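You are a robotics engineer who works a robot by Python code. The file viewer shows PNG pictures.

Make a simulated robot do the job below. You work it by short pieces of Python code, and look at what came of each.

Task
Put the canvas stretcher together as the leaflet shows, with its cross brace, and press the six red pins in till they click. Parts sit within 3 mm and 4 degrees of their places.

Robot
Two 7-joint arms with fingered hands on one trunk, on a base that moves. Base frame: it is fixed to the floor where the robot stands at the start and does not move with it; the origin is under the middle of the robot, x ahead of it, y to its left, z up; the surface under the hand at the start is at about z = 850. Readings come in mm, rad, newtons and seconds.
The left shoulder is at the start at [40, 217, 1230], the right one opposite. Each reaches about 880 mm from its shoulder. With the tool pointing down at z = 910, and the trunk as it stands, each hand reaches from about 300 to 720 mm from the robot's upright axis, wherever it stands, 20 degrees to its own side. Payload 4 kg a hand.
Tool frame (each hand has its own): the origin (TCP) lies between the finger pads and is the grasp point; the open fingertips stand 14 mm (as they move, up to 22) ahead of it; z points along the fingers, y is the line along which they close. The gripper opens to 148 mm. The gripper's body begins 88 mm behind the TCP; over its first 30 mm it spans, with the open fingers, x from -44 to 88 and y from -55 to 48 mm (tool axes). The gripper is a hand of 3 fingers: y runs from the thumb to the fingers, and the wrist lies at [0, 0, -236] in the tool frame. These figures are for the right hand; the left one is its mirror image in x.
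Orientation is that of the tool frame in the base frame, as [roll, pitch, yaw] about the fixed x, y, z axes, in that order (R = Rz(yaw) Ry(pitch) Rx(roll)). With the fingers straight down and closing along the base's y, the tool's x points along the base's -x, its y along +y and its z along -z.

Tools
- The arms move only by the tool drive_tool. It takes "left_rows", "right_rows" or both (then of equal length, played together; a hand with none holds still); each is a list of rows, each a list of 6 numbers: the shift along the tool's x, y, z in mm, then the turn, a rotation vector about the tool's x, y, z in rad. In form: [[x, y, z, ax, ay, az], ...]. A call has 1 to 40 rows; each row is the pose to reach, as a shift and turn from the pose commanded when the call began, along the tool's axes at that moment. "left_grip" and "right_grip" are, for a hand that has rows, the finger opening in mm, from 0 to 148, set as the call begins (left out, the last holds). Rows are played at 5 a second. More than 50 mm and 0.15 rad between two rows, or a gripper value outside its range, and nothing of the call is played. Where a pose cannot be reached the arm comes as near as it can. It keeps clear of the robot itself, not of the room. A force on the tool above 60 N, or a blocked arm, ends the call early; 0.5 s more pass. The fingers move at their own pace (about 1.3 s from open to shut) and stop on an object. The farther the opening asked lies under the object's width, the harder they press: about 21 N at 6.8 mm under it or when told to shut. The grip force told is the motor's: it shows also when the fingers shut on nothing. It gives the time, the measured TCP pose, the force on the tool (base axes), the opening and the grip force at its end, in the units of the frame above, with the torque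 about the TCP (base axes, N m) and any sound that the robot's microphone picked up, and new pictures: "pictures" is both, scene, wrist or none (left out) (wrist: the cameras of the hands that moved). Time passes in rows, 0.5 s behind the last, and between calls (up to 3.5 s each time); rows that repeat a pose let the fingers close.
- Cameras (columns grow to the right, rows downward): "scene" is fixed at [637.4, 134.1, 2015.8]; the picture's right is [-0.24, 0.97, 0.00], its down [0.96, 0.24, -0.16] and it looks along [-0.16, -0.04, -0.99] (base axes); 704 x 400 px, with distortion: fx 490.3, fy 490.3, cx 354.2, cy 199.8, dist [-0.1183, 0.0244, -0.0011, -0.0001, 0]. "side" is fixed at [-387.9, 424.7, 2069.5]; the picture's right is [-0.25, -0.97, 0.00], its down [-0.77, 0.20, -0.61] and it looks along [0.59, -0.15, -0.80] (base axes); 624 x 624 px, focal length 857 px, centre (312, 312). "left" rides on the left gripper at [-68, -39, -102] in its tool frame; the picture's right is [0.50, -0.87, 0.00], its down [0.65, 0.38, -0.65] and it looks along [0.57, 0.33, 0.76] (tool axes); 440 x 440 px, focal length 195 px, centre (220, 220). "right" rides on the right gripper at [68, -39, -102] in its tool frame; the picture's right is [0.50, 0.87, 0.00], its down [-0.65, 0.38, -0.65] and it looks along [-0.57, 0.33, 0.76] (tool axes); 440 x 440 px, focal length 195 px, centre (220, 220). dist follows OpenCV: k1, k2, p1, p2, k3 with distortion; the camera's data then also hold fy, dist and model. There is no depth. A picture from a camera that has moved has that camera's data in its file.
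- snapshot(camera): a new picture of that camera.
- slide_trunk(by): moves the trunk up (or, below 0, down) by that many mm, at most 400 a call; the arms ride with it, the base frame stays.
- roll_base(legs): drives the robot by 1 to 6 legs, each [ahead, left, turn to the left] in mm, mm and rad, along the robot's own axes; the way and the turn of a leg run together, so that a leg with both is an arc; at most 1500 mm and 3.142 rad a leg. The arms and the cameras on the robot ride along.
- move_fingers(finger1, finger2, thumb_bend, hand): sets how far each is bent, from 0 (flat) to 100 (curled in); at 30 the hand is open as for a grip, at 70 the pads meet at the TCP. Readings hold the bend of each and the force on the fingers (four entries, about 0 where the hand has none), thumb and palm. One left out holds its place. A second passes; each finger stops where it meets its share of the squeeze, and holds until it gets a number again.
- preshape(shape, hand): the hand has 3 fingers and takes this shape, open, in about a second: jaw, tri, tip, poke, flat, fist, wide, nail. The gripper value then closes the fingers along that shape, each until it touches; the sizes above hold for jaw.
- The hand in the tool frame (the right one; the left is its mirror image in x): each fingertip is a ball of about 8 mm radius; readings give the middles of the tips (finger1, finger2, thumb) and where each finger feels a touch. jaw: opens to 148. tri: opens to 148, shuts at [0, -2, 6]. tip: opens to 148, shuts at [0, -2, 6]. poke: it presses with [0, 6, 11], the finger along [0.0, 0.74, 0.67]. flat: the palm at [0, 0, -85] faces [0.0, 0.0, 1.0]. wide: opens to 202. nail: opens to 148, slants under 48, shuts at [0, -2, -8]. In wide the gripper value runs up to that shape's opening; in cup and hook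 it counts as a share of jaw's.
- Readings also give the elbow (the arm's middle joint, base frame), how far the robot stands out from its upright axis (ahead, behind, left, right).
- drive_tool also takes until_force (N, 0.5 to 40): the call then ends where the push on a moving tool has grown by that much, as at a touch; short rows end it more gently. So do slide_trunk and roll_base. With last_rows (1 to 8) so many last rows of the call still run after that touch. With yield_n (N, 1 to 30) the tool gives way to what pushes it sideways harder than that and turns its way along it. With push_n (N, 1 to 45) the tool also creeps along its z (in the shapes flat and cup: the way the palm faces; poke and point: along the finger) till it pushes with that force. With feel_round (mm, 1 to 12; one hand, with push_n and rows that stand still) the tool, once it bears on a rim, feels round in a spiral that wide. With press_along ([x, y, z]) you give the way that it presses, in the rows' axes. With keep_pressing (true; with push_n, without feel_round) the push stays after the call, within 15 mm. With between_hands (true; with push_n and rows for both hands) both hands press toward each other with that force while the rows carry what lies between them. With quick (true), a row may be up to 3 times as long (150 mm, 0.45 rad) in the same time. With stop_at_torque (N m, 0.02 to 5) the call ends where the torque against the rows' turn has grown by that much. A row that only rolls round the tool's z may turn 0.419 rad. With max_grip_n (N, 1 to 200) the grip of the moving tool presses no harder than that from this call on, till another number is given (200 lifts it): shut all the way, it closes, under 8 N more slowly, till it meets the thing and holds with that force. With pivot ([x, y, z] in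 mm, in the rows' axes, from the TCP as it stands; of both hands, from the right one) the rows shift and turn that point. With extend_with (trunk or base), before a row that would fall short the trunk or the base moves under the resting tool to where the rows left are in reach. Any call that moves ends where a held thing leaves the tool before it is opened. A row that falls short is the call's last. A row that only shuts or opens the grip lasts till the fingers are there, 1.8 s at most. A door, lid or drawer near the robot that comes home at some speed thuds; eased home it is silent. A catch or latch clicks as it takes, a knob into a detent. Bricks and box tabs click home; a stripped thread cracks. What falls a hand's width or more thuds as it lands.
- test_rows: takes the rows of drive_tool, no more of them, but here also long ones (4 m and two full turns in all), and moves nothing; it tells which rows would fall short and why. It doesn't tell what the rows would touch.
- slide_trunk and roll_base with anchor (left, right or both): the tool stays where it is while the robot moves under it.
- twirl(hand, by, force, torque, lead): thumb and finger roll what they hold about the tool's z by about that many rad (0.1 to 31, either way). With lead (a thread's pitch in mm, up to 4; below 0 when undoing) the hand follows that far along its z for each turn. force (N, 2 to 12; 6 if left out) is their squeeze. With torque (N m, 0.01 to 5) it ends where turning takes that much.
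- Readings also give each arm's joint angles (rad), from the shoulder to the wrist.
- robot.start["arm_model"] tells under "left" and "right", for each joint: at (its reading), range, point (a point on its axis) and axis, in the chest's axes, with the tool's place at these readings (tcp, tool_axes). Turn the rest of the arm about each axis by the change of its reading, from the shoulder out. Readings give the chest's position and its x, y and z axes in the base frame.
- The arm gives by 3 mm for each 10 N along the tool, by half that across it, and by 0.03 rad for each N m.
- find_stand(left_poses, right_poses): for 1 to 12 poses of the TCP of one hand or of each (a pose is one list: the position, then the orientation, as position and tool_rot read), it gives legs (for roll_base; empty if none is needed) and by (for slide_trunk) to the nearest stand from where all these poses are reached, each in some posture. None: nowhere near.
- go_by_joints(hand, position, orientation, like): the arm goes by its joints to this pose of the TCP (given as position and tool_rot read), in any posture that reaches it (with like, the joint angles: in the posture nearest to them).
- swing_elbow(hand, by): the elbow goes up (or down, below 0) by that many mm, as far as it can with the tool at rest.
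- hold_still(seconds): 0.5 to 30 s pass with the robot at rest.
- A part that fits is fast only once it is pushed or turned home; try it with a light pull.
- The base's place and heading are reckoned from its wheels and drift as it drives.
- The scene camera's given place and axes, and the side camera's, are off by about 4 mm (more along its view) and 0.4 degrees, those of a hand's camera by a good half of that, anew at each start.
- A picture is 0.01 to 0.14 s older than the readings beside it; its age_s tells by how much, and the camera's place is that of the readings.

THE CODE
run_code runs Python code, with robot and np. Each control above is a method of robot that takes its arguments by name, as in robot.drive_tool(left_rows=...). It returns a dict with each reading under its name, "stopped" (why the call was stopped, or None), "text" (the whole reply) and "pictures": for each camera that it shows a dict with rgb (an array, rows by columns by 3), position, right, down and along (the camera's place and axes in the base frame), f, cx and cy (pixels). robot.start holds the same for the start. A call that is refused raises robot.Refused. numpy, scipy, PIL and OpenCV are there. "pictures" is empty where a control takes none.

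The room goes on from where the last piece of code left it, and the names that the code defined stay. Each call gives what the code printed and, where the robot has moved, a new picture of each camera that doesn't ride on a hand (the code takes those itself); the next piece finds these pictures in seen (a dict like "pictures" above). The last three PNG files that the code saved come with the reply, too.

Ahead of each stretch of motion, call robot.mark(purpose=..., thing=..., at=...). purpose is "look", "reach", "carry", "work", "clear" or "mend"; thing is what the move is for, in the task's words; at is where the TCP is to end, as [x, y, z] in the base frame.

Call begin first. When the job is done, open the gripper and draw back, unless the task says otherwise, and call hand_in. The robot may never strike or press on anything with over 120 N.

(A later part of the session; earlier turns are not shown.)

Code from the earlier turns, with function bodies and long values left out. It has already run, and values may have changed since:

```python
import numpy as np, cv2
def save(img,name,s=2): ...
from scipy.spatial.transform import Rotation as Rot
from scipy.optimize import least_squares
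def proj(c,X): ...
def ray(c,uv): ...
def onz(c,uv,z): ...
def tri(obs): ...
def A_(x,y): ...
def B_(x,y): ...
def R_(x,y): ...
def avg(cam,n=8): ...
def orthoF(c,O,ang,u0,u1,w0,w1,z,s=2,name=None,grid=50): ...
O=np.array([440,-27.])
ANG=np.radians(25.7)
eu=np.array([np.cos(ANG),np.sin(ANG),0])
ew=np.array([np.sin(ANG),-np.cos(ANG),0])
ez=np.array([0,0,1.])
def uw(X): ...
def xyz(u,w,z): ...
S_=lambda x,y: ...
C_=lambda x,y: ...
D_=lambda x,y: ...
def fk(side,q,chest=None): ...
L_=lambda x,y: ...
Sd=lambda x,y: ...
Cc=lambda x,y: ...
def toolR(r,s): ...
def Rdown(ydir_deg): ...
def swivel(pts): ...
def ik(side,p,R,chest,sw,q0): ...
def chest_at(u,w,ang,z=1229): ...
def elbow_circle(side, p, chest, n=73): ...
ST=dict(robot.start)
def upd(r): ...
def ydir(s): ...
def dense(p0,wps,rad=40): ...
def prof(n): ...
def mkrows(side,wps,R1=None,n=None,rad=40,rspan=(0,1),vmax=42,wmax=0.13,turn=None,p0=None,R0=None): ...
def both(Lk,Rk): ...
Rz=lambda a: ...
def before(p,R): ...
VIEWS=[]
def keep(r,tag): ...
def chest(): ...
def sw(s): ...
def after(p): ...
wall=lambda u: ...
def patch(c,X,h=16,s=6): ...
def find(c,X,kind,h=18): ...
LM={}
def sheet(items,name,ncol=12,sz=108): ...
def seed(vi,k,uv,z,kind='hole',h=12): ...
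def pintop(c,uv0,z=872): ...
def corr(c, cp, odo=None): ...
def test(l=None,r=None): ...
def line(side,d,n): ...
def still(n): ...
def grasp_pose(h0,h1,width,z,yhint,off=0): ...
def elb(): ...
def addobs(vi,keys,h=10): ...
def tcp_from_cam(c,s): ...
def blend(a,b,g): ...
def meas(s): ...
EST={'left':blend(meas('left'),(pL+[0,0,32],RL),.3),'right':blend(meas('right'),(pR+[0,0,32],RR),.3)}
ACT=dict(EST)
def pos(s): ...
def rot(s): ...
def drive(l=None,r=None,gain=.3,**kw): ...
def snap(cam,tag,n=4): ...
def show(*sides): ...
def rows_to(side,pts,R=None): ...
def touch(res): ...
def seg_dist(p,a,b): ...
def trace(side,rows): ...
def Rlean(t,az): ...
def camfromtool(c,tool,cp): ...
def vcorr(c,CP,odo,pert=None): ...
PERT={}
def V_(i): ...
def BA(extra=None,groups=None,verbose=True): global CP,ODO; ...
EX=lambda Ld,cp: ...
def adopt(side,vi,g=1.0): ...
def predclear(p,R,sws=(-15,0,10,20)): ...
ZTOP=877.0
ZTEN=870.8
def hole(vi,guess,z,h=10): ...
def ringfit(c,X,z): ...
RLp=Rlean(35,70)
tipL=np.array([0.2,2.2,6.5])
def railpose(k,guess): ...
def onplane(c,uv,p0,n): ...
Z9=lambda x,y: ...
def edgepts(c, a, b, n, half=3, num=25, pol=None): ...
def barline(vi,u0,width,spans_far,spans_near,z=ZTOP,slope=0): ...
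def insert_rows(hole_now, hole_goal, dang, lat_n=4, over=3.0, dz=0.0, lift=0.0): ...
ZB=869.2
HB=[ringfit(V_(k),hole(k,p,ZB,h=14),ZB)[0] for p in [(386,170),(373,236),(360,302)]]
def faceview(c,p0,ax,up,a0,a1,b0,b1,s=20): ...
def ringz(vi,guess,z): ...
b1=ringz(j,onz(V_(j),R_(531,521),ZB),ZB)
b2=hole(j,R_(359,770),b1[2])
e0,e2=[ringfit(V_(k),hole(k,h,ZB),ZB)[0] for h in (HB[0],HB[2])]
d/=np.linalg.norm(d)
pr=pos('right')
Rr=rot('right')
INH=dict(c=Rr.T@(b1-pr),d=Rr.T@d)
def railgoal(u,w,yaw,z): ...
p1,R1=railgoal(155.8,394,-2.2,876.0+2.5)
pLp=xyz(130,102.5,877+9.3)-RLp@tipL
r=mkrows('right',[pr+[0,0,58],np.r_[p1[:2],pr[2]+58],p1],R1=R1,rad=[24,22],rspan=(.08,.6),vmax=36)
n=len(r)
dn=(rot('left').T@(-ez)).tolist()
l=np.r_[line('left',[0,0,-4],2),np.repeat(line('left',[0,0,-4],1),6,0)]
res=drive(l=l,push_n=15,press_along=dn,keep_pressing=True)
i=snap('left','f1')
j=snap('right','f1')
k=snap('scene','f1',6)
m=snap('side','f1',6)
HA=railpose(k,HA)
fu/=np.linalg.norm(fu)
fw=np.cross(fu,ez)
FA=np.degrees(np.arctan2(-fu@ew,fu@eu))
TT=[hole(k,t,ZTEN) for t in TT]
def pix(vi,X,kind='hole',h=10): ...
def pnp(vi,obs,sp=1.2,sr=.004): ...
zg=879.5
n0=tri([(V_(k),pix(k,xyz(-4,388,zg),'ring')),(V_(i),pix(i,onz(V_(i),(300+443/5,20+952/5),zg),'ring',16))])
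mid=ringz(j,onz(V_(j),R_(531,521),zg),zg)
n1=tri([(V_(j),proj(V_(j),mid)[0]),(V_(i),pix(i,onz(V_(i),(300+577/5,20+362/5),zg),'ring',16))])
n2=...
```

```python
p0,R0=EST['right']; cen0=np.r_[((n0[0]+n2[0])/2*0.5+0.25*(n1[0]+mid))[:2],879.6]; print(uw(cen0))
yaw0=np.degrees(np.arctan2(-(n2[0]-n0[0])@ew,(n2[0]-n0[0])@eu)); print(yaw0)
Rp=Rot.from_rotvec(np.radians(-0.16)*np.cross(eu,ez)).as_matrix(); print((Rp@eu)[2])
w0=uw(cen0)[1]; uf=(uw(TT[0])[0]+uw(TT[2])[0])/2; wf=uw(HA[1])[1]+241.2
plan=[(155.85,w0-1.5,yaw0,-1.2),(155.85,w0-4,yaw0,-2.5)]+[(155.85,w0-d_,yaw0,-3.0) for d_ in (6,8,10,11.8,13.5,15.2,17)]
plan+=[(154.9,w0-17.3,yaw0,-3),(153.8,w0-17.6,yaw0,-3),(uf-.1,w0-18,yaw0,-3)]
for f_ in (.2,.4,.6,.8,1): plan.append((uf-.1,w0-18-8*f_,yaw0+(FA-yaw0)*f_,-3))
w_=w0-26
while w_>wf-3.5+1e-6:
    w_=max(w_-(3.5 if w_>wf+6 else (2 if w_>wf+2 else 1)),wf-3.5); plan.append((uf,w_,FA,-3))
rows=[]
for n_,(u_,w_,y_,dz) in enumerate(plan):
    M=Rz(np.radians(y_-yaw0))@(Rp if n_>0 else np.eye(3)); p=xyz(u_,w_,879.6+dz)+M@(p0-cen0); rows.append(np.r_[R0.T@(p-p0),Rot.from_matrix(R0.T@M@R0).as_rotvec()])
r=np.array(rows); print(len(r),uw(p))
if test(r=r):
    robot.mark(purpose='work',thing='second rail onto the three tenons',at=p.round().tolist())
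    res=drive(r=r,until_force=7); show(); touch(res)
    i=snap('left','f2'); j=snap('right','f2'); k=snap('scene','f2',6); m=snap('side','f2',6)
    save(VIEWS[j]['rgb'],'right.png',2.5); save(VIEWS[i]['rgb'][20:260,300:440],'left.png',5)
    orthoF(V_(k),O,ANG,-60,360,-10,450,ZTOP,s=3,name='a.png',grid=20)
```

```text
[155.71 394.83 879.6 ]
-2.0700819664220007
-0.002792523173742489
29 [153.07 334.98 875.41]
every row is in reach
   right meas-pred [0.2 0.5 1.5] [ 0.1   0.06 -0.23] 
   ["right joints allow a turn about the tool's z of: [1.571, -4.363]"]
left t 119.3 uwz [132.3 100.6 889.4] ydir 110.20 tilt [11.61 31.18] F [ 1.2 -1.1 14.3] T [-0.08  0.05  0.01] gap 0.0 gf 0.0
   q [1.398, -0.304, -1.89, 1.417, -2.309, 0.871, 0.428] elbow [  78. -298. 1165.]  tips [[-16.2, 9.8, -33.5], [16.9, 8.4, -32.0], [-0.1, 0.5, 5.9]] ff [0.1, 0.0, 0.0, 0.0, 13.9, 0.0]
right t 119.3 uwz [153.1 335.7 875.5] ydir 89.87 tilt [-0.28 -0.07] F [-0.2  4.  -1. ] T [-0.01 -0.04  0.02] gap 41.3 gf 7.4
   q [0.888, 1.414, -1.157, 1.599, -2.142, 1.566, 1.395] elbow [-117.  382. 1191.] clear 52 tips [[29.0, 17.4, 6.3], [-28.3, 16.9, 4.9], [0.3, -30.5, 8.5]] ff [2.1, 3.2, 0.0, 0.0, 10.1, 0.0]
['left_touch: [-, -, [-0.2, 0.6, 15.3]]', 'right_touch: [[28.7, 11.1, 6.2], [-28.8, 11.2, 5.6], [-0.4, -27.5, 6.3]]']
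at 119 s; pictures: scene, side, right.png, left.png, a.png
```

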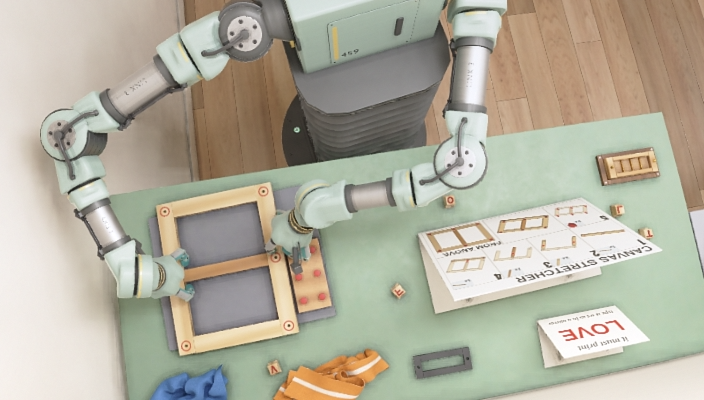

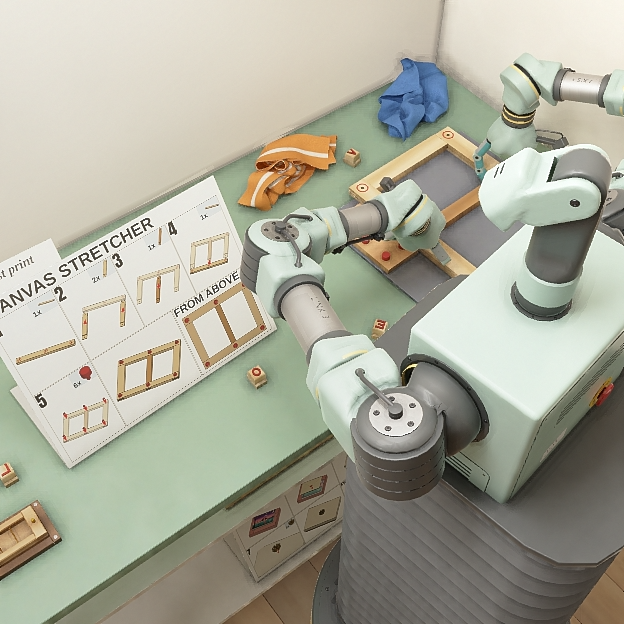

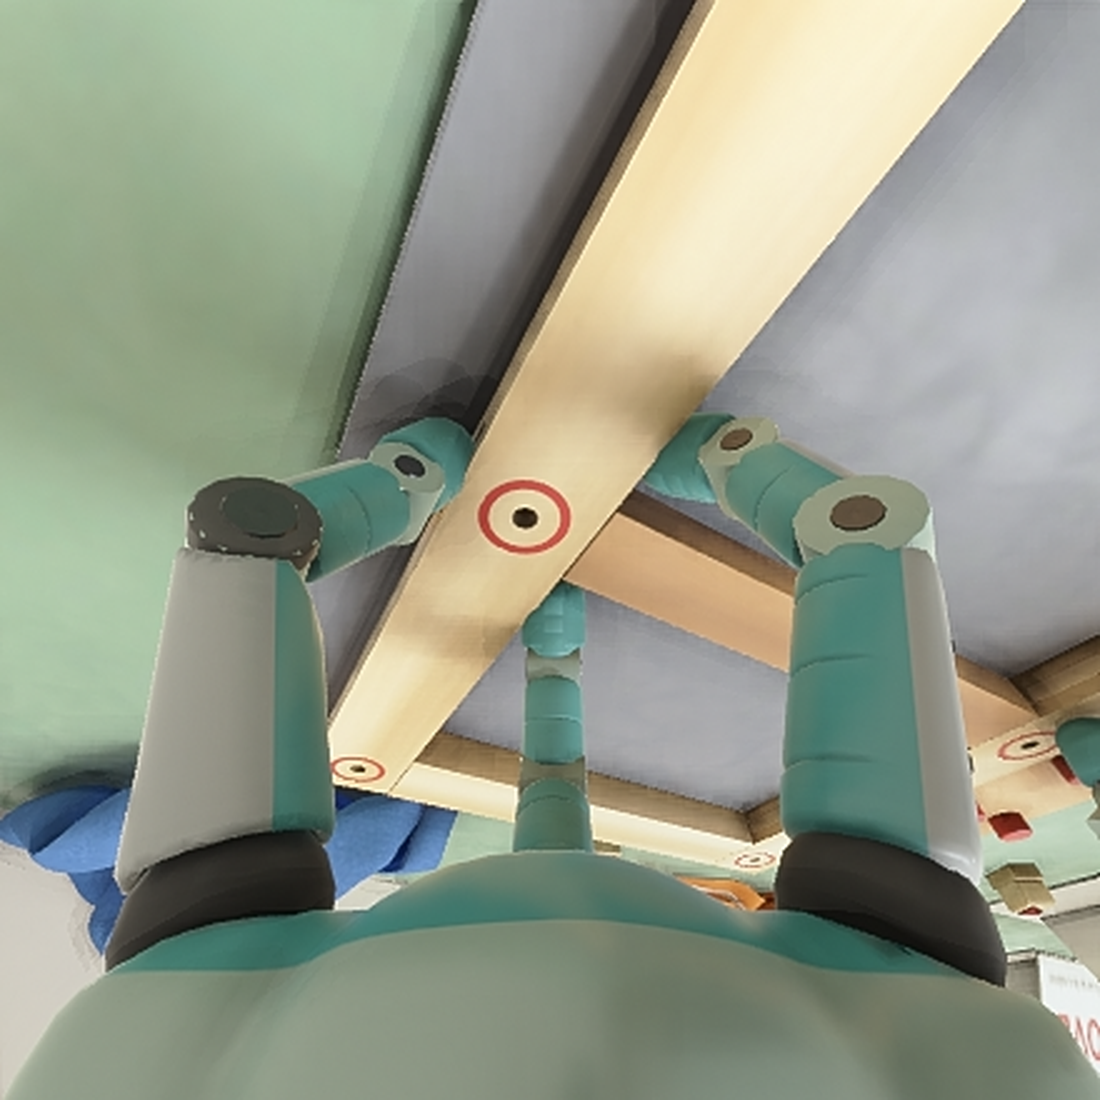

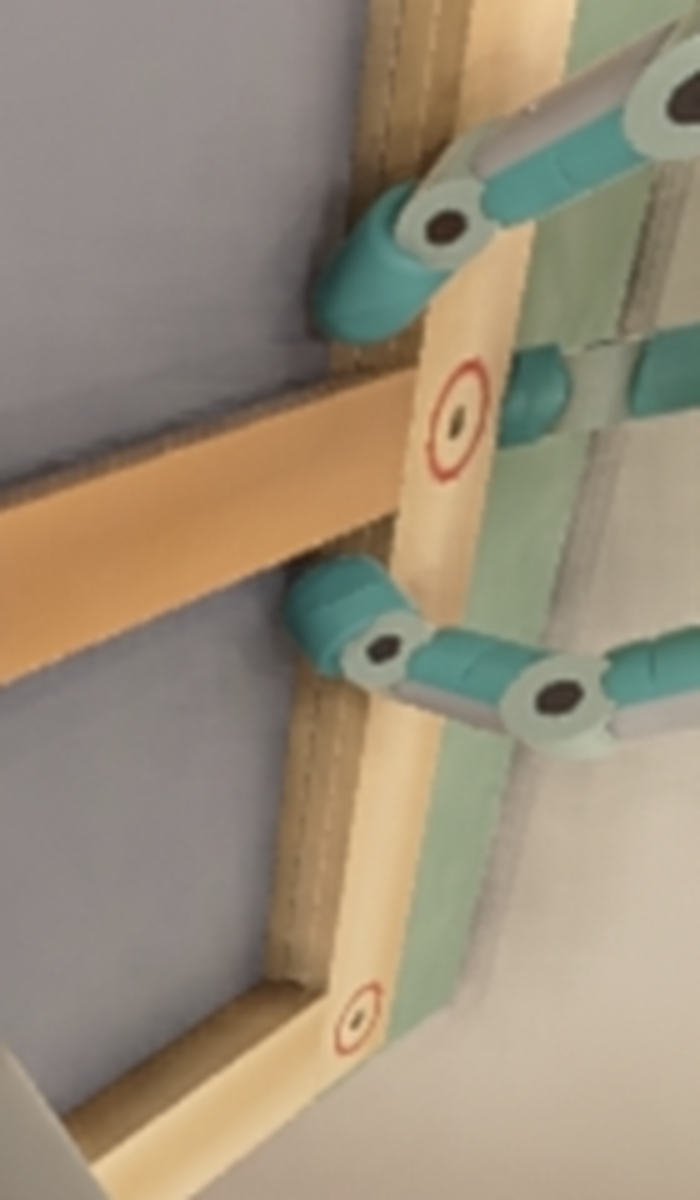

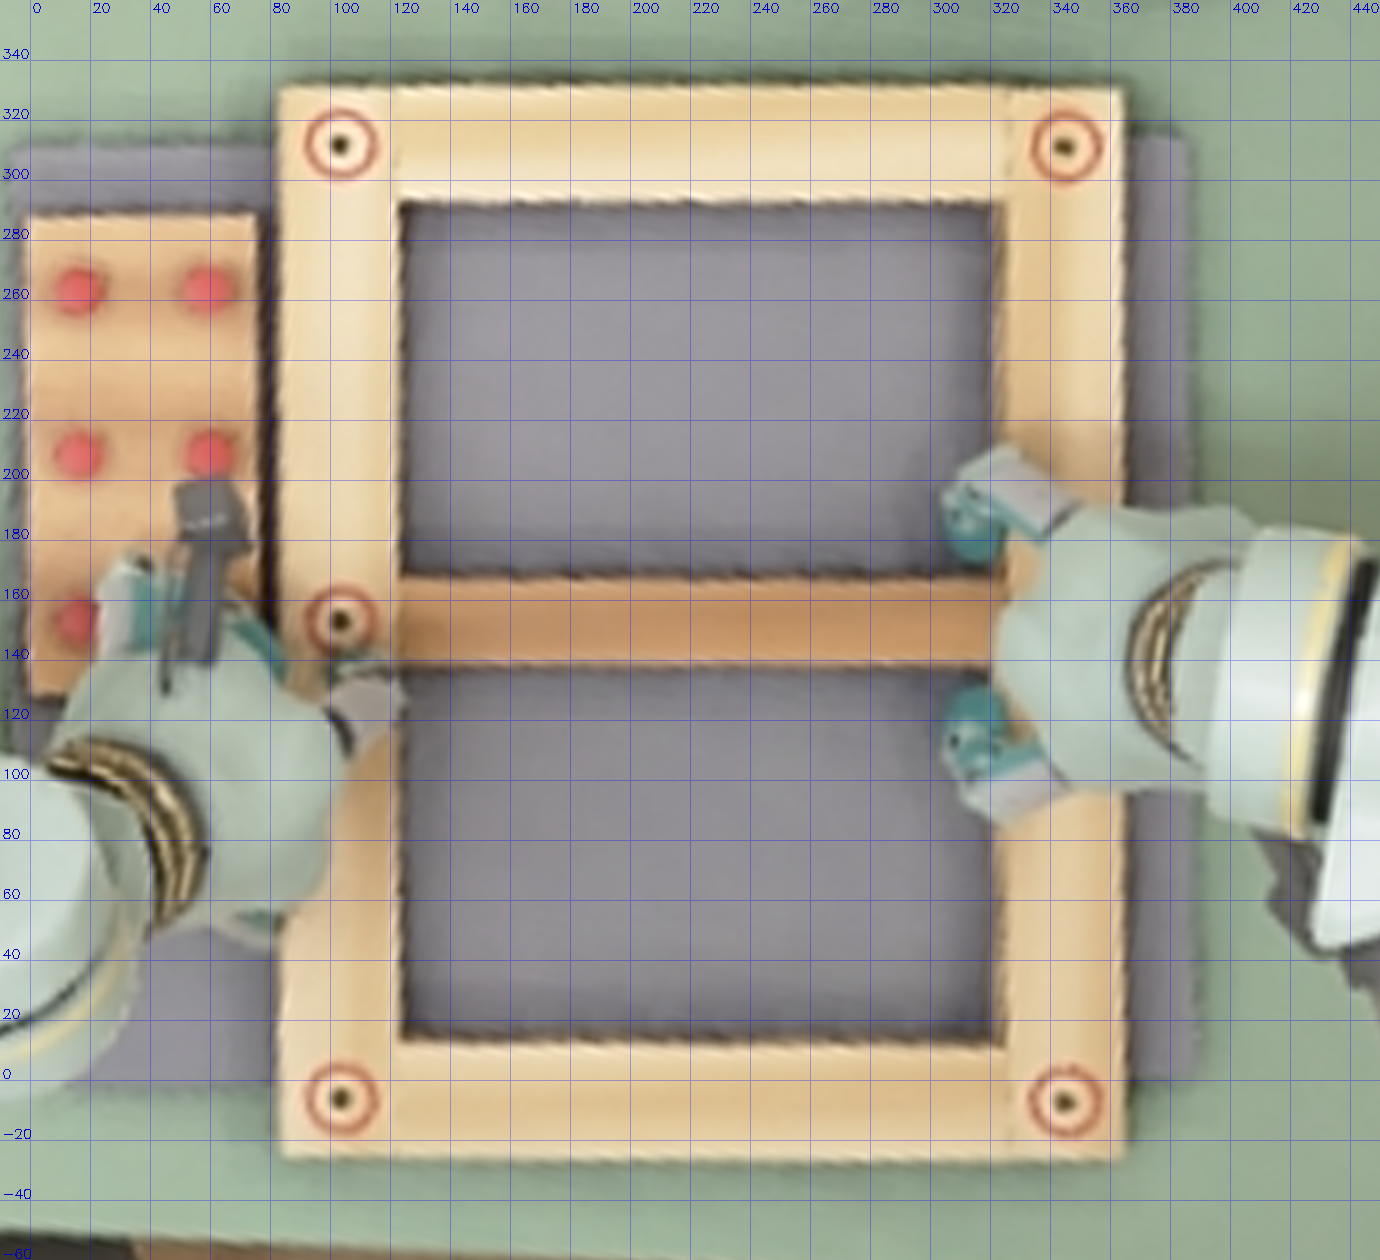

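```python
def frame_report(k,idx=range(6)):
    G=[(-6,103.5),(153,103.5),(312,103.5),(-6.5,345),(153,345),(312,345)]; out={}
    for n_ in idx:
        X=hole(k,xyz(*G[n_],0),ZTOP); Y,rad=ringfit(V_(k),X,ZTOP); out[n_]=Y; print(n_,uw(Y)[:2],round(rad,2),end=' | ')
    print(); return out
def edges_report(k):
    c=V_(k)
    for nm,u0 in (('near',-6.3),('far',312)):
        o=[]
        for a,b in ((130,170),(280,320)):
            e1=uw(edgepts(c,xyz(u0+19,a,ZTOP),xyz(u0+19,b,ZTOP),eu,pol=-1,num=14))[:,0].mean(); e2=uw(edgepts(c,xyz(u0-19,a,ZTOP),xyz(u0-19,b,ZTOP),-eu,pol=-1,num=14))[:,0].mean(); o.append((round(e2,2),round(e1,2)))
        sg=-1 if nm=='near' else 1
        ends=[round(uw(edgepts(c,xyz(u0+sg*19,a,ZTOP),xyz(u0+sg*19,b,ZTOP),sg*eu,pol=-1,num=10))[:,0].mean(),2) for a,b in ((90,118),(331,358))]
        print(nm,np.array(o).tolist(),'rail ends',np.array(ends).tolist())
frame_report(k,[0,1,2,3,5]); edges_report(k)
print(uw(ringz(j,onz(V_(j),R_(524,517),ZTOP),ZTOP)))
orthoF(V_(j),O,ANG,120,190,280,375,ZTOP,s=12,name='b.png',grid=10)
```

```text
0 [ -6.19 103.83] 10.59 | 1 [152.71 103.76] 10.62 | 2 [311.98 103.56] 10.77 | 3 [ -7.22 345.43] 10.74 | 5 [311.14 345.23] 10.59 | 
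near [[-25.88, 12.23], [-26.53, 11.58]] rail ends [-25.21, -26.31]
far [[293.01, 331.5], [293.27, 331.49]] rail ends [331.07, 330.55]
[152.93 343.26 876.43]
at 119 s; pictures: b.png
```

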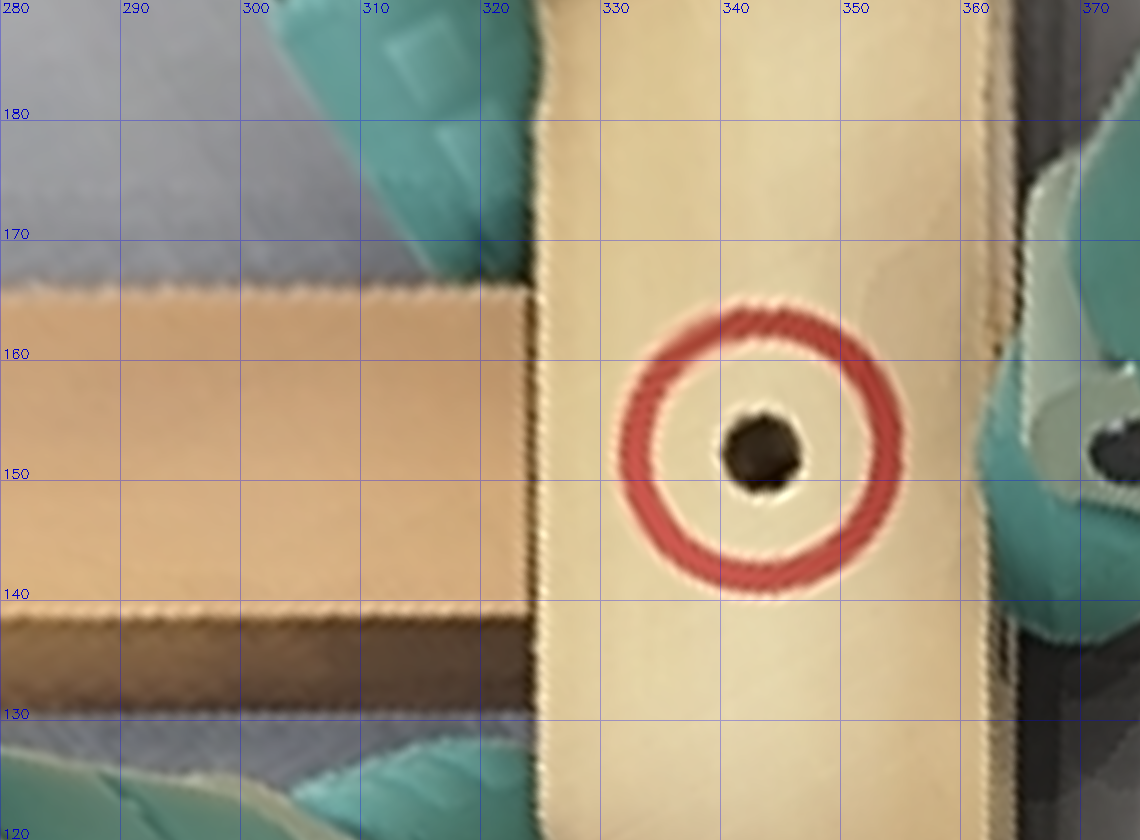

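```python
res=drive(r=line('right',-4.0*fw+0.5*fu,5),until_force=6); show(); touch(res)
j=snap('right','f3'); k=snap('scene','f3',6)
frame_report(k,[0,1,2,3,5]); edges_report(k)
orthoF(V_(j),O,ANG,120,190,280,375,ZTOP,s=12,name='b.png',grid=10)
```

```text
right meas-pred [-0.5  0.9  0.3] [-0.08  0.01 -0.24] 
   ["right joints allow a turn about the tool's z of: [1.571, -4.363]"]
left t 121.0 uwz [132.3 100.6 889.4] ydir 110.20 tilt [11.61 31.18] F [ 0.3 -1.8 13.4] T [-0.09  0.03  0.04] gap 0.0 gf 0.1
   q [1.398, -0.304, -1.89, 1.419, -2.309, 0.871, 0.428] elbow [  75. -297. 1166.]  tips [[-16.2, 9.8, -33.5], [16.9, 8.4, -32.0], [-0.1, 0.5, 5.9]] ff [0.0, 0.1, 0.0, 0.0, 13.5, 0.0]
right t 121.0 uwz [153.4 332.3 875.6] ydir 89.80 tilt [-0.29 -0.05] F [-0.7  6.  -1.3] T [-0.05  0.02  0.01] gap 42.2 gf 5.4
   q [0.89, 1.408, -1.155, 1.607, -2.152, 1.574, 1.405] elbow [-115.  378. 1188.] clear 56 tips [[29.4, 14.6, 5.0], [-27.5, 15.5, 6.4], [-0.3, -34.4, 8.2]] ff [0.4, 1.8, 0.0, 0.0, 9.2, 0.0]
['left_touch: [-, -, [0.5, 1.1, 14.5]]', 'right_touch: [[28.6, 8.0, 4.6], [-28.1, 8.9, 5.4], [-0.5, -30.1, 7.4]]']
0 [ -6.16 103.7 ] 10.6 | 1 [152.71 103.61] 10.65 | 2 [312.01 103.3 ] 10.79 | 3 [ -6.64 345.07] 10.69 | 5 [311.68 344.4 ] 10.51 | 
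near [[-25.77, 12.32], [-26.08, 12.05]] rail ends [-25.22, -25.89]
far [[293.11, 331.54], [293.51, 331.83]] rail ends [331.07, 331.26]
at 121 s; pictures: scene, side, b.png
```

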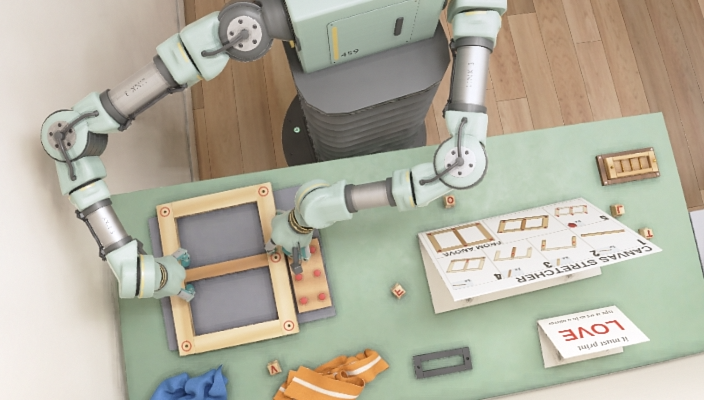

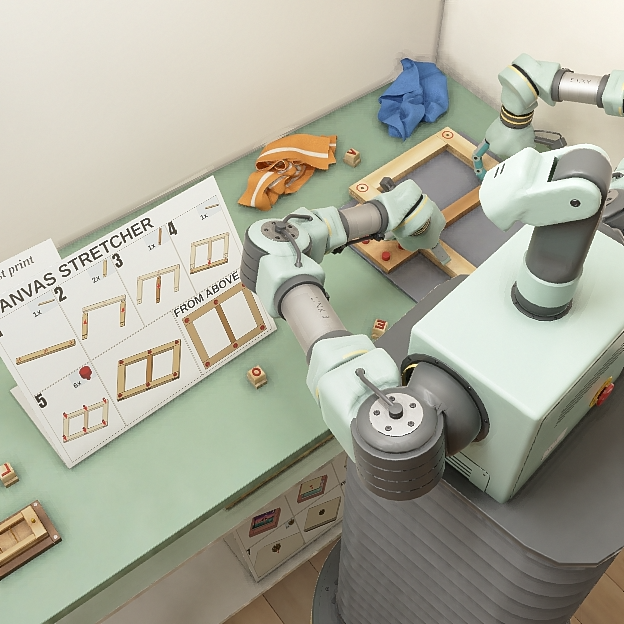

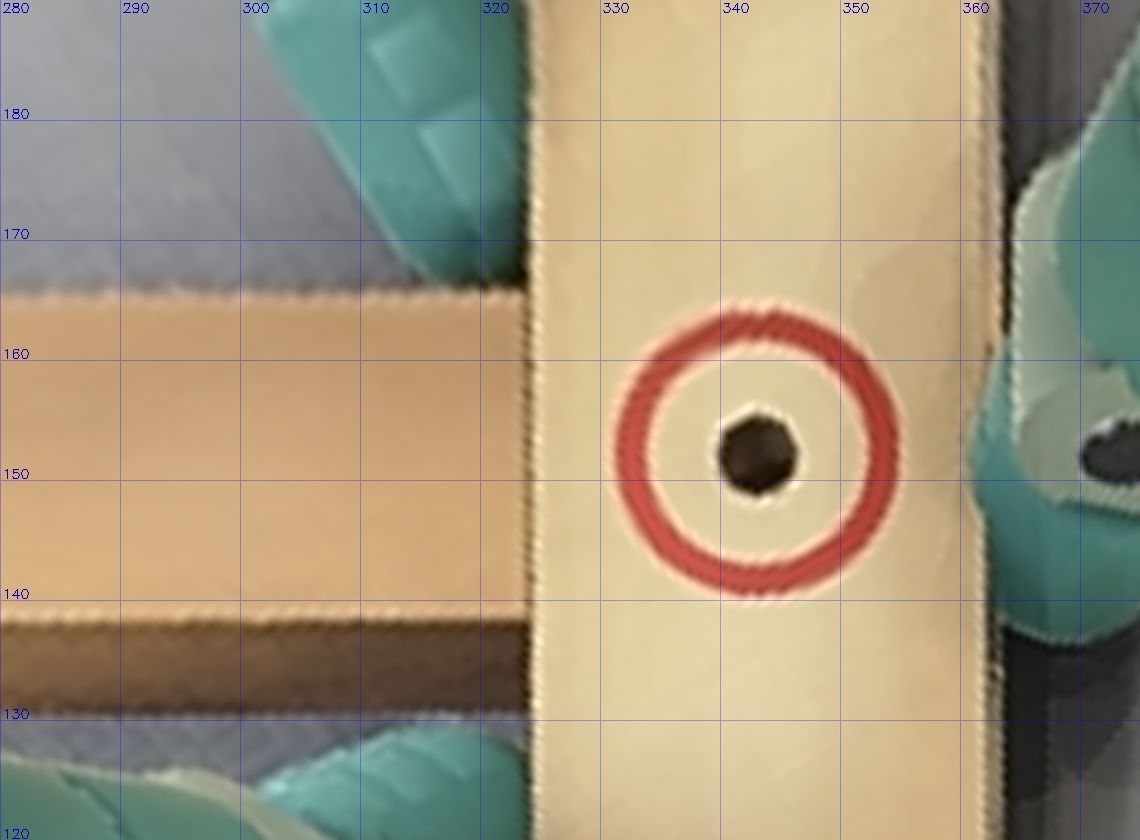

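```python
EST['left']=(ACT['left'][0]-ACT['left'][1]@((ACT['left'][1].T@np.array(ST['left_ft_force']))*np.array([.15,.15,.3])),RLp)
pr=pos('right'); pl=pos('left'); RP=Rdown(150); pLw=xyz(105,-165,965); pR=np.r_[LM['P0'][:2],925]
r=mkrows('right',[pr+[0,0,58],pR+[0,0,10],pR],R1=RP,rad=[22,8],rspan=(.12,.9),vmax=36); n=len(r)
l=mkrows('left',[pl+[0,0,62],pLw],R1=RLp,rad=25,n=n-2)
r=np.r_[still(3),r]; l=np.r_[still(2),l,np.repeat(l[-1:],3,0)]
print(min(np.linalg.norm(a[0]-b[0]) for a,b in zip(trace('left',l),trace('right',r))))
if test(l,r):
    robot.mark(purpose='reach',thing='first red pin',at=np.r_[LM['P0'][:2],882].round().tolist())
    res=drive(l,r,right_grip=68); show()
    k=snap('scene','g0',6); frame_report(k,[3,4,5])
    res=upd(robot.preshape(shape='nail',hand='right')); show('right')
    j=snap('right','n0'); save(VIEWS[j]['rgb'],'right.png',2.5)
    i=snap('left','n0'); save(VIEWS[i]['rgb'],'left.png',2.5)
```

```text
191.29400113413416
every row is in reach
   left meas-pred [-1.4 -1.7 -5.4] [0.09 0.03 0.3 ] RESET
   right meas-pred [-2.7 -1.3  0.5] [-0.02  0.19  0.23] 
   ["left joints allow a turn about the tool's z of: [4.363, -3.491]", "right joints allow a turn about the tool's z of: [2.269, -4.538]"]
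left t 125.6 uwz [ 103.6 -166.7  959.6] ydir 110.27 tilt [11.41 30.74] F [ 0.6 -0.1  0.6] T [-0.01 -0.04  0.01] gap 0.0 gf 0.1
   q [1.606, 0.435, -1.913, 2.229, -2.393, 0.913, 0.466] elbow [  60. -560. 1240.]  tips [[-16.2, 9.8, -33.5], [16.9, 8.4, -32.0], [-0.1, 0.5, 5.9]] ff [0.1, 0.0, 0.1, 0.0, 0.1, 0.0]
right t 125.6 uwz [152.3  16.  925.1] ydir 150.07 tilt [-0.05 -0.02] F [ 0.   1.1 -0.1] T [-0.01 -0.02  0.  ] gap 67.6 gf 0.0
   q [1.206, 0.894, -1.339, 2.107, -2.461, 2.005, 1.136] elbow [  39.  272. 1150.] clear 169 tips [[35.9, 21.0, 6.3], [-36.1, 20.9, 6.7], [0.1, -42.0, 5.5]] ff [0.0, 0.0, 0.1, 0.1, 0.0, 0.1]
3 [-11.38 347.51] 10.94 | 4 [152.71 344.72] 10.75 | 5 [311.77 344.58] 10.52 | 
right t 126.5 uwz [152.3  16.  925.1] ydir 150.07 tilt [-0.05 -0.02] F [ 0.1 -0.4  0.4] T [-0.01  0.03 -0.05] gap 140.8 gf 0.0
   q [1.204, 0.894, -1.337, 2.107, -2.459, 2.004, 1.136] elbow [  37.  273. 1151.] clear 168 tips [[69.9, 40.0, 6.7], [-69.7, 40.3, 6.8], [0.0, -79.8, 6.9]] ff [0.0, 0.0, 0.0, 0.1, 0.1, 0.1]
at 126 s; pictures: scene, side, right.png, left.png
```

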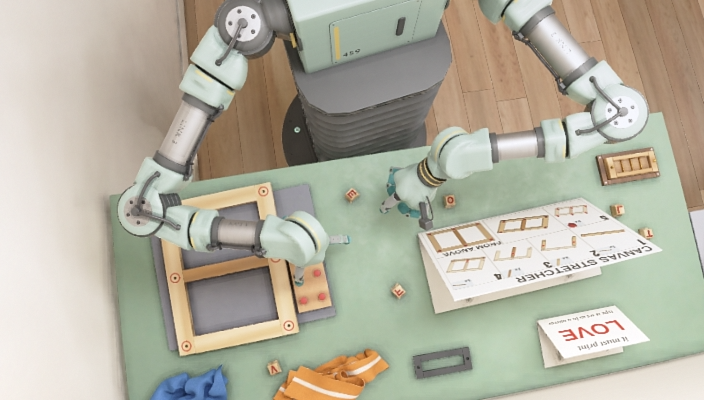

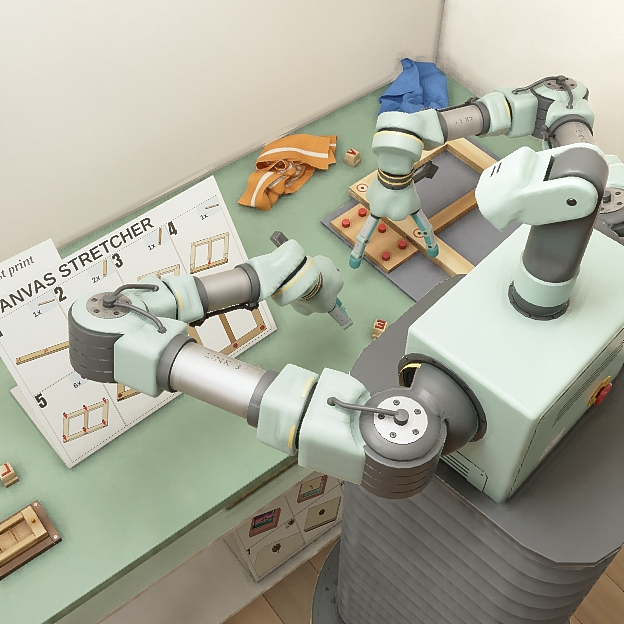

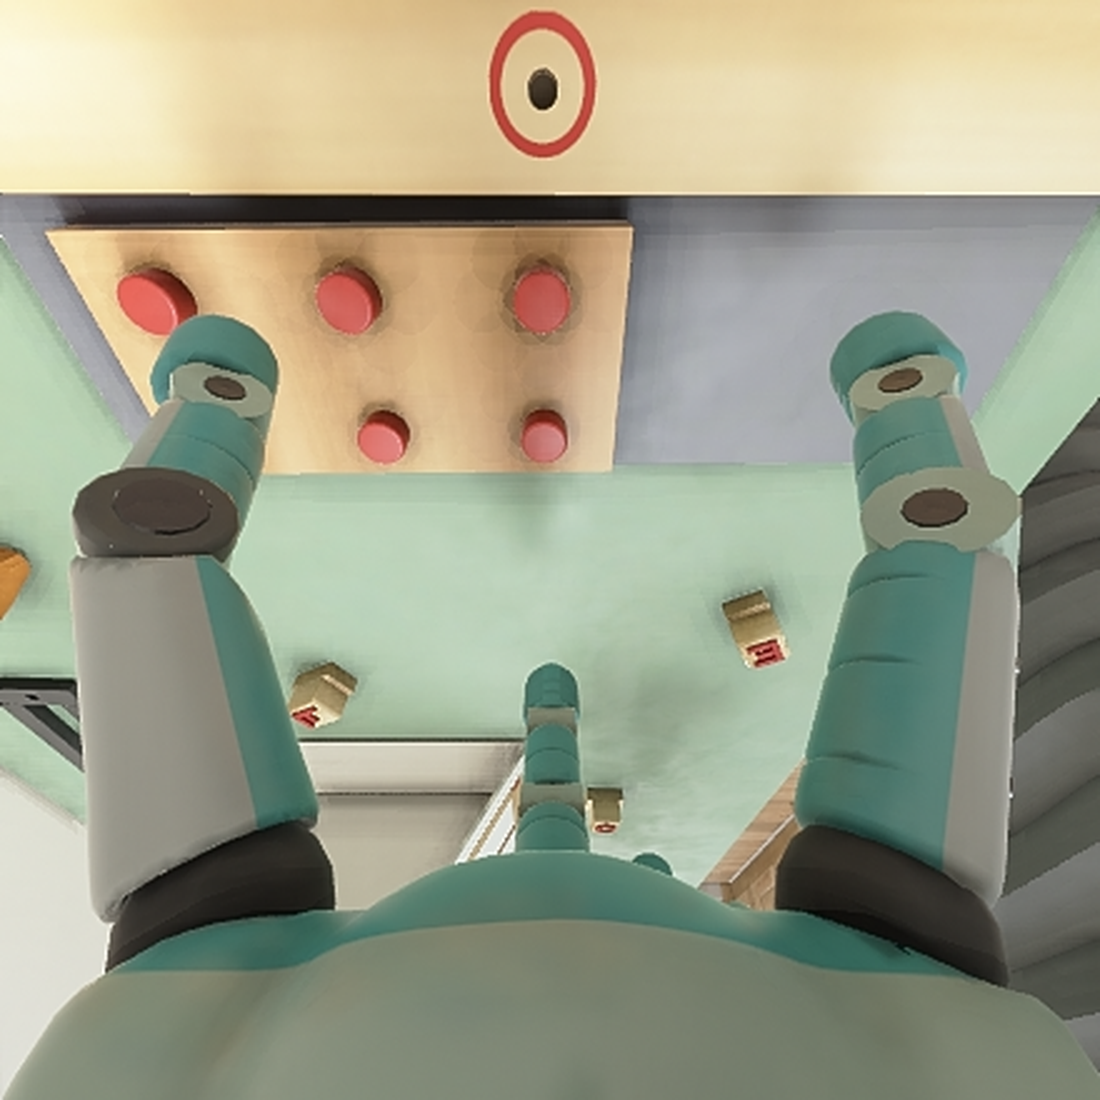

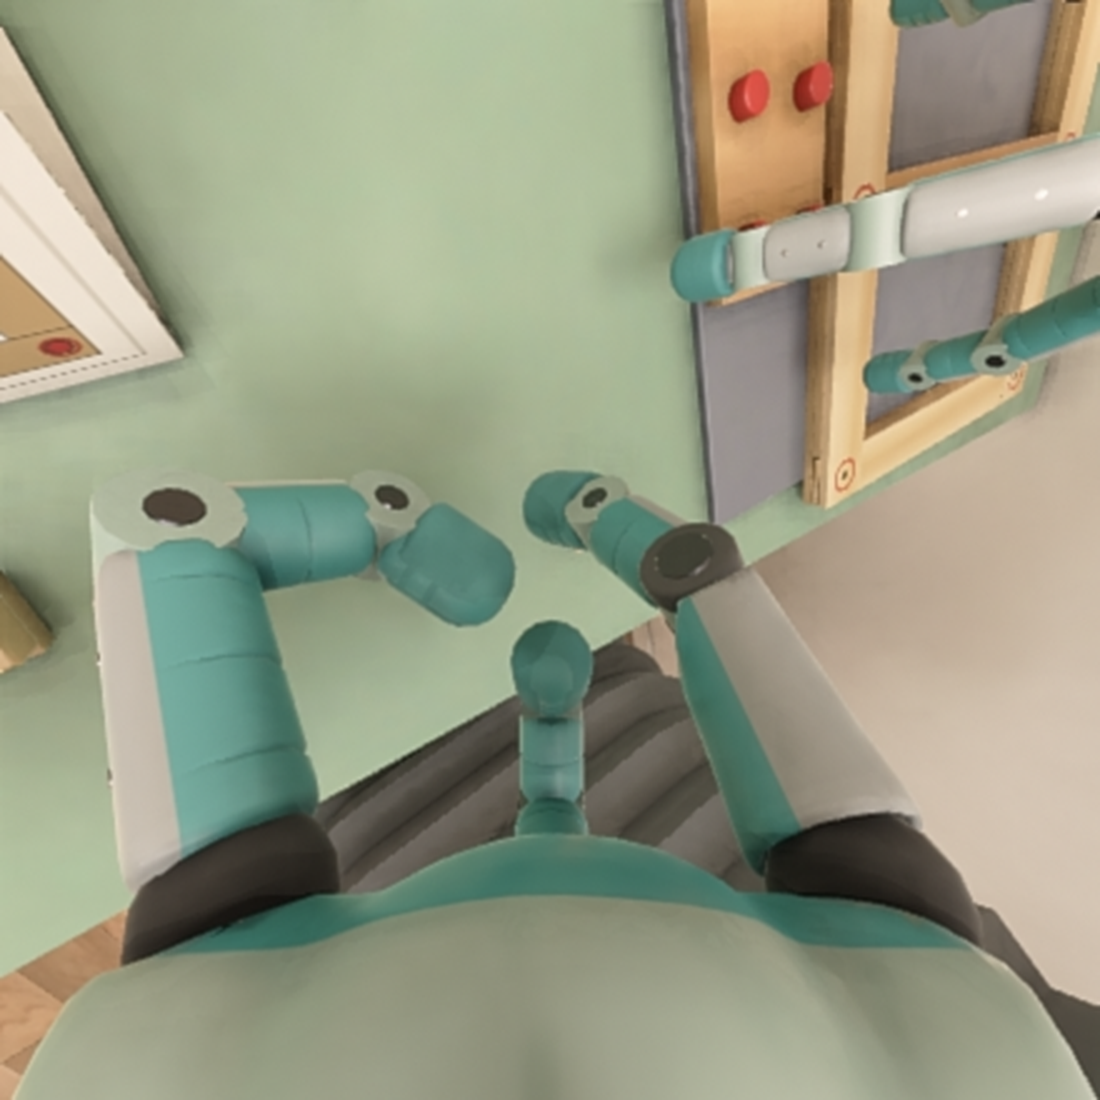

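```python
from scipy.spatial import ConvexHull
def redness(rgb):
    f=rgb.astype(np.float32); return (f[...,0]-f[...,1])/(f[...,0]+f[...,1]+20)-0.7*np.abs(f[...,1]-f[...,2])/(f[...,0]+f[...,1]+20)
def hullpts(c,X,ax,r,h,n=60,bev=.6):
    a=np.linspace(0,2*np.pi,n,endpoint=False); e1=np.cross(ax,ew); e1/=np.linalg.norm(e1); e2=np.cross(ax,e1); C=np.cos(a)[:,None]*e1+np.sin(a)[:,None]*e2
    Q=np.r_[X+(r-bev)*C,X+r*C-bev*ax,X+r*C-(h-bev)*ax,X+(r-bev)*C-h*ax]; U=proj(c,Q); H=ConvexHull(U); return U[H.vertices],H.equations
def silpoints(c,X,ax=ez,r=7.9,h=10,half=3.5,nofinger=True):
    U,_=hullpts(c,X,ax,r,h); cen=U.mean(0); s=np.r_[0,np.cumsum(np.linalg.norm(np.diff(np.r_[U,U[:1]],axis=0),axis=1))]
    ss=np.linspace(0,s[-1],48,endpoint=False); UU=np.r_[U,U[:1]]; g=lambda t:np.stack([np.interp(t%s[-1],s,UU[:,0]),np.interp(t%s[-1],s,UU[:,1])],1)
    Pn=g(ss); T=g(ss+1)-g(ss-1); N=np.stack([T[:,1],-T[:,0]],1); N/=np.linalg.norm(N,axis=1)[:,None]; N*=np.sign(((Pn-cen)*N).sum(1))[:,None]
    f=c['rgb'].astype(np.float32); t=np.arange(-half,half+.01,.1); out=[]
    for p,n_ in zip(Pn,N):
        q=(p+t[:,None]*n_).astype(np.float32)
        if q.min()<1 or q.max()>438: continue
        pr_=cv2.remap(f,q[:,0][None],q[:,1][None],cv2.INTER_LINEAR)[0]; rd=redness(pr_)
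        a,b=rd[:6].mean(),rd[-6:].mean()
        if a<.17 or a-b<.13: continue
        o=pr_[-6:].mean(0)
        if nofinger and o[1]>o[0]: continue
        i_=pr_[:6].mean(0); ch=lambda x:x[...,0]-1.35*x[...,1]; al=(ch(pr_)-ch(o))/(ch(i_)-ch(o))
        kk=np.where((al[:-1]>=.5)&(al[1:]<.5))[0]
        if len(kk): kk=kk[-1]; out.append(p+n_*(t[kk]+.1*(al[kk]-.5)/(al[kk]-al[kk+1])))
    return np.array(out)
def sdist(c,X,ax,r,h,Q):
    _,E=hullpts(c,X,ax,r,h); return (Q@E[:,:2].T+E[:,2]).max(1)
def pinfit(vi,X,free='uw',r=None,h=None,iters=3,ax=ez):
    c=V_(vi); X=np.array(X,float); r=r or PR; h=h or PH
    for it in range(iters):
        Q=silpoints(c,X,ax,r,h,half=4 if it==0 else 2.5)
        if len(Q)<10: return None
        def un(x): return X+x[0]*eu+x[1]*ew+(x[2]*ez if 'z' in free else 0), r+(x[3] if 'r' in free else 0), h+(x[4] if 'h' in free else 0)
        s=least_squares(lambda x:np.r_[sdist(c,un(x)[0],ax,un(x)[1],un(x)[2],Q),1e-2*x],np.zeros(5),loss='soft_l1',f_scale=.3,diff_step=None)
        X,r,h=un(s.x)
    return X,r,h,np.sqrt(np.mean(s.fun[:-5]**2)),len(Q)
PR,PH=7.9,10
X=ringz(j,HA[1],ZTOP); print('ring',uw(X))
for vi,keys in [(j,['P0','P1','P2','P3','P5']),(28,['P1']),(27,['P0','P1']),(23,['P0']),(9,['P0','P1','P2','P3','P4']),(i,['P2','P3'])]:
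    for kx in keys:
        f=pinfit(vi,LM[kx],'uwrh' if vi in(27,23,i) or kx=='P5' else 'uwr')
        if f: print(vi,kx,uw(f[0]).round(2),np.round(f[1:],2),'LM',uw(LM[kx]).round(1))
```

```text
ring [154.01 103.61 876.71]
77 P0 [154.1   17.19 880.55] [ 7.82 10.    0.19 48.  ] LM [153.1  16.4 880.5]
77 P1 [154.52  59.45 880.56] [ 7.43 10.    0.39 48.  ] LM [153.2  59.4 880.6]
77 P2 [209.03  16.72 880.56] [ 7.74 10.    0.17 48.  ] LM [207.9  15.7 880.6]
77 P3 [209.33  59.54 880.56] [ 7.68 10.    0.29 48.  ] LM [208.2  58.9 880.6]
77 P5 [264.47  59.03 880.56] [ 7.62 10.54  0.15 40.  ] LM [263.3  58.3 880.6]
28 P1 [153.42  59.3  880.56] [ 7.64 10.    0.42 48.  ] LM [153.2  59.4 880.6]
23 P0 [152.78  16.62 880.55] [ 7.61  9.95  0.13 31.  ] LM [153.1  16.4 880.5]
9 P0 [152.93  16.26 880.55] [ 7.69 10.    0.19 48.  ] LM [153.1  16.4 880.5]
9 P1 [153.25  59.44 880.56] [ 7.71 10.    0.11 48.  ] LM [153.2  59.4 880.6]
9 P2 [207.81  15.71 880.56] [ 7.84 10.    0.12 48.  ] LM [207.9  15.7 880.6]
9 P3 [208.21  58.95 880.56] [ 7.82 10.    0.11 48.  ] LM [208.2  58.9 880.6]
9 P4 [262.88  15.31 880.56] [ 7.67 10.    0.24 48.  ] LM [262.7  15.2 880.6]
78 P2 [207.15  15.17 880.56] [ 7.4  10.09  0.08 48.  ] LM [207.9  15.7 880.6]
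78 P3 [207.61  58.24 880.56] [ 7.37 10.16  0.1  48.  ] LM [208.2  58.9 880.6]
at 126 s; pictures: none, as the robot has not moved
```

```python
show('right')
save(VIEWS[77]['rgb'],'a.png',2.5)
k=snap('scene','pins0',4)
orthoF(V_(k),[440,-27],ANG,-60,360,-60,400,877,s=2.2,name='b.png',grid=50)
print(robot.start['text'][:3000])
```

```text
right t 126.5 uwz [152.3  16.  925.1] ydir 150.07 tilt [-0.05 -0.02] F [ 0.1 -0.4  0.4] T [-0.01  0.03 -0.05] gap 140.8 gf 0.0
   q [1.204, 0.894, -1.337, 2.107, -2.459, 2.004, 1.136] elbow [  37.  273. 1151.] clear 168 tips [[69.9, 40.0, 6.7], [-69.7, 40.3, 6.8], [0.0, -79.8, 6.9]] ff [0.0, 0.0, 0.0, 0.1, 0.1, 0.1]
clock: 0.0
left_position: [551.8, 326.3, 1121.2]
left_tool_rot: [-3.139, 0.0, -3.139]
left_ft_force: [-0.2, -0.1, -0.5]
left_ft_torque: [0.0, -0.04, 0.03]
left_finger_gap: 148.2
left_finger_force: 0.1
left_shape: jaw
left_bend: [30.0, 30.0, 30.0]
left_finger forces: [0.0, 0.0, 0.0, 0.0, 0.0, 0.1]
left_fingertips: [[-70.5, 40.7, 6.1], [70.9, 41.3, 5.4], [0.0, -81.9, 6.0]]
left_joint angles: [1.82, 0.798, -1.562, 1.396, -2.227, 2.231, -1.751]
left_elbow: [308.8, 457.2, 1300.7]
right_position: [434.1, -129.9, 1086.8]
right_tool_rot: [-3.141, -0.002, 3.141]
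right_ft_force: [-0.2, 0.3, -1.1]
right_ft_torque: [0.0, 0.01, 0.0]
right_finger_gap: 147.8
right_finger_force: 0.0
right_shape: jaw
right_bend: [30.0, 30.0, 30.0]
right_finger forces: [0.1, 0.0, 0.0, 0.0, 0.0, 0.0]
right_fingertips: [[70.7, 40.5, 5.8], [-71.2, 41.0, 5.7], [0.0, -82.1, 5.9]]
right_joint angles: [1.871, 0.597, -1.653, 1.986, -1.915, 1.883, 2.346]
right_elbow: [345.1, -395.7, 1320.7]
trunk travel left (down, up): [-400.0, 106.0]
robot x, y, heading: [2.6, -2.8, -0.002]
stands out: [647.0, 276.0, 525.0, 460.0]
chest position: [4.5, 0.9, 1228.8]
chest axes: [[1.0, 0.0, -0.0047], [0.0, 1.0, -0.0006], [0.0047, 0.0006, 1.0]]
at 126 s; pictures: a.png, b.png
```

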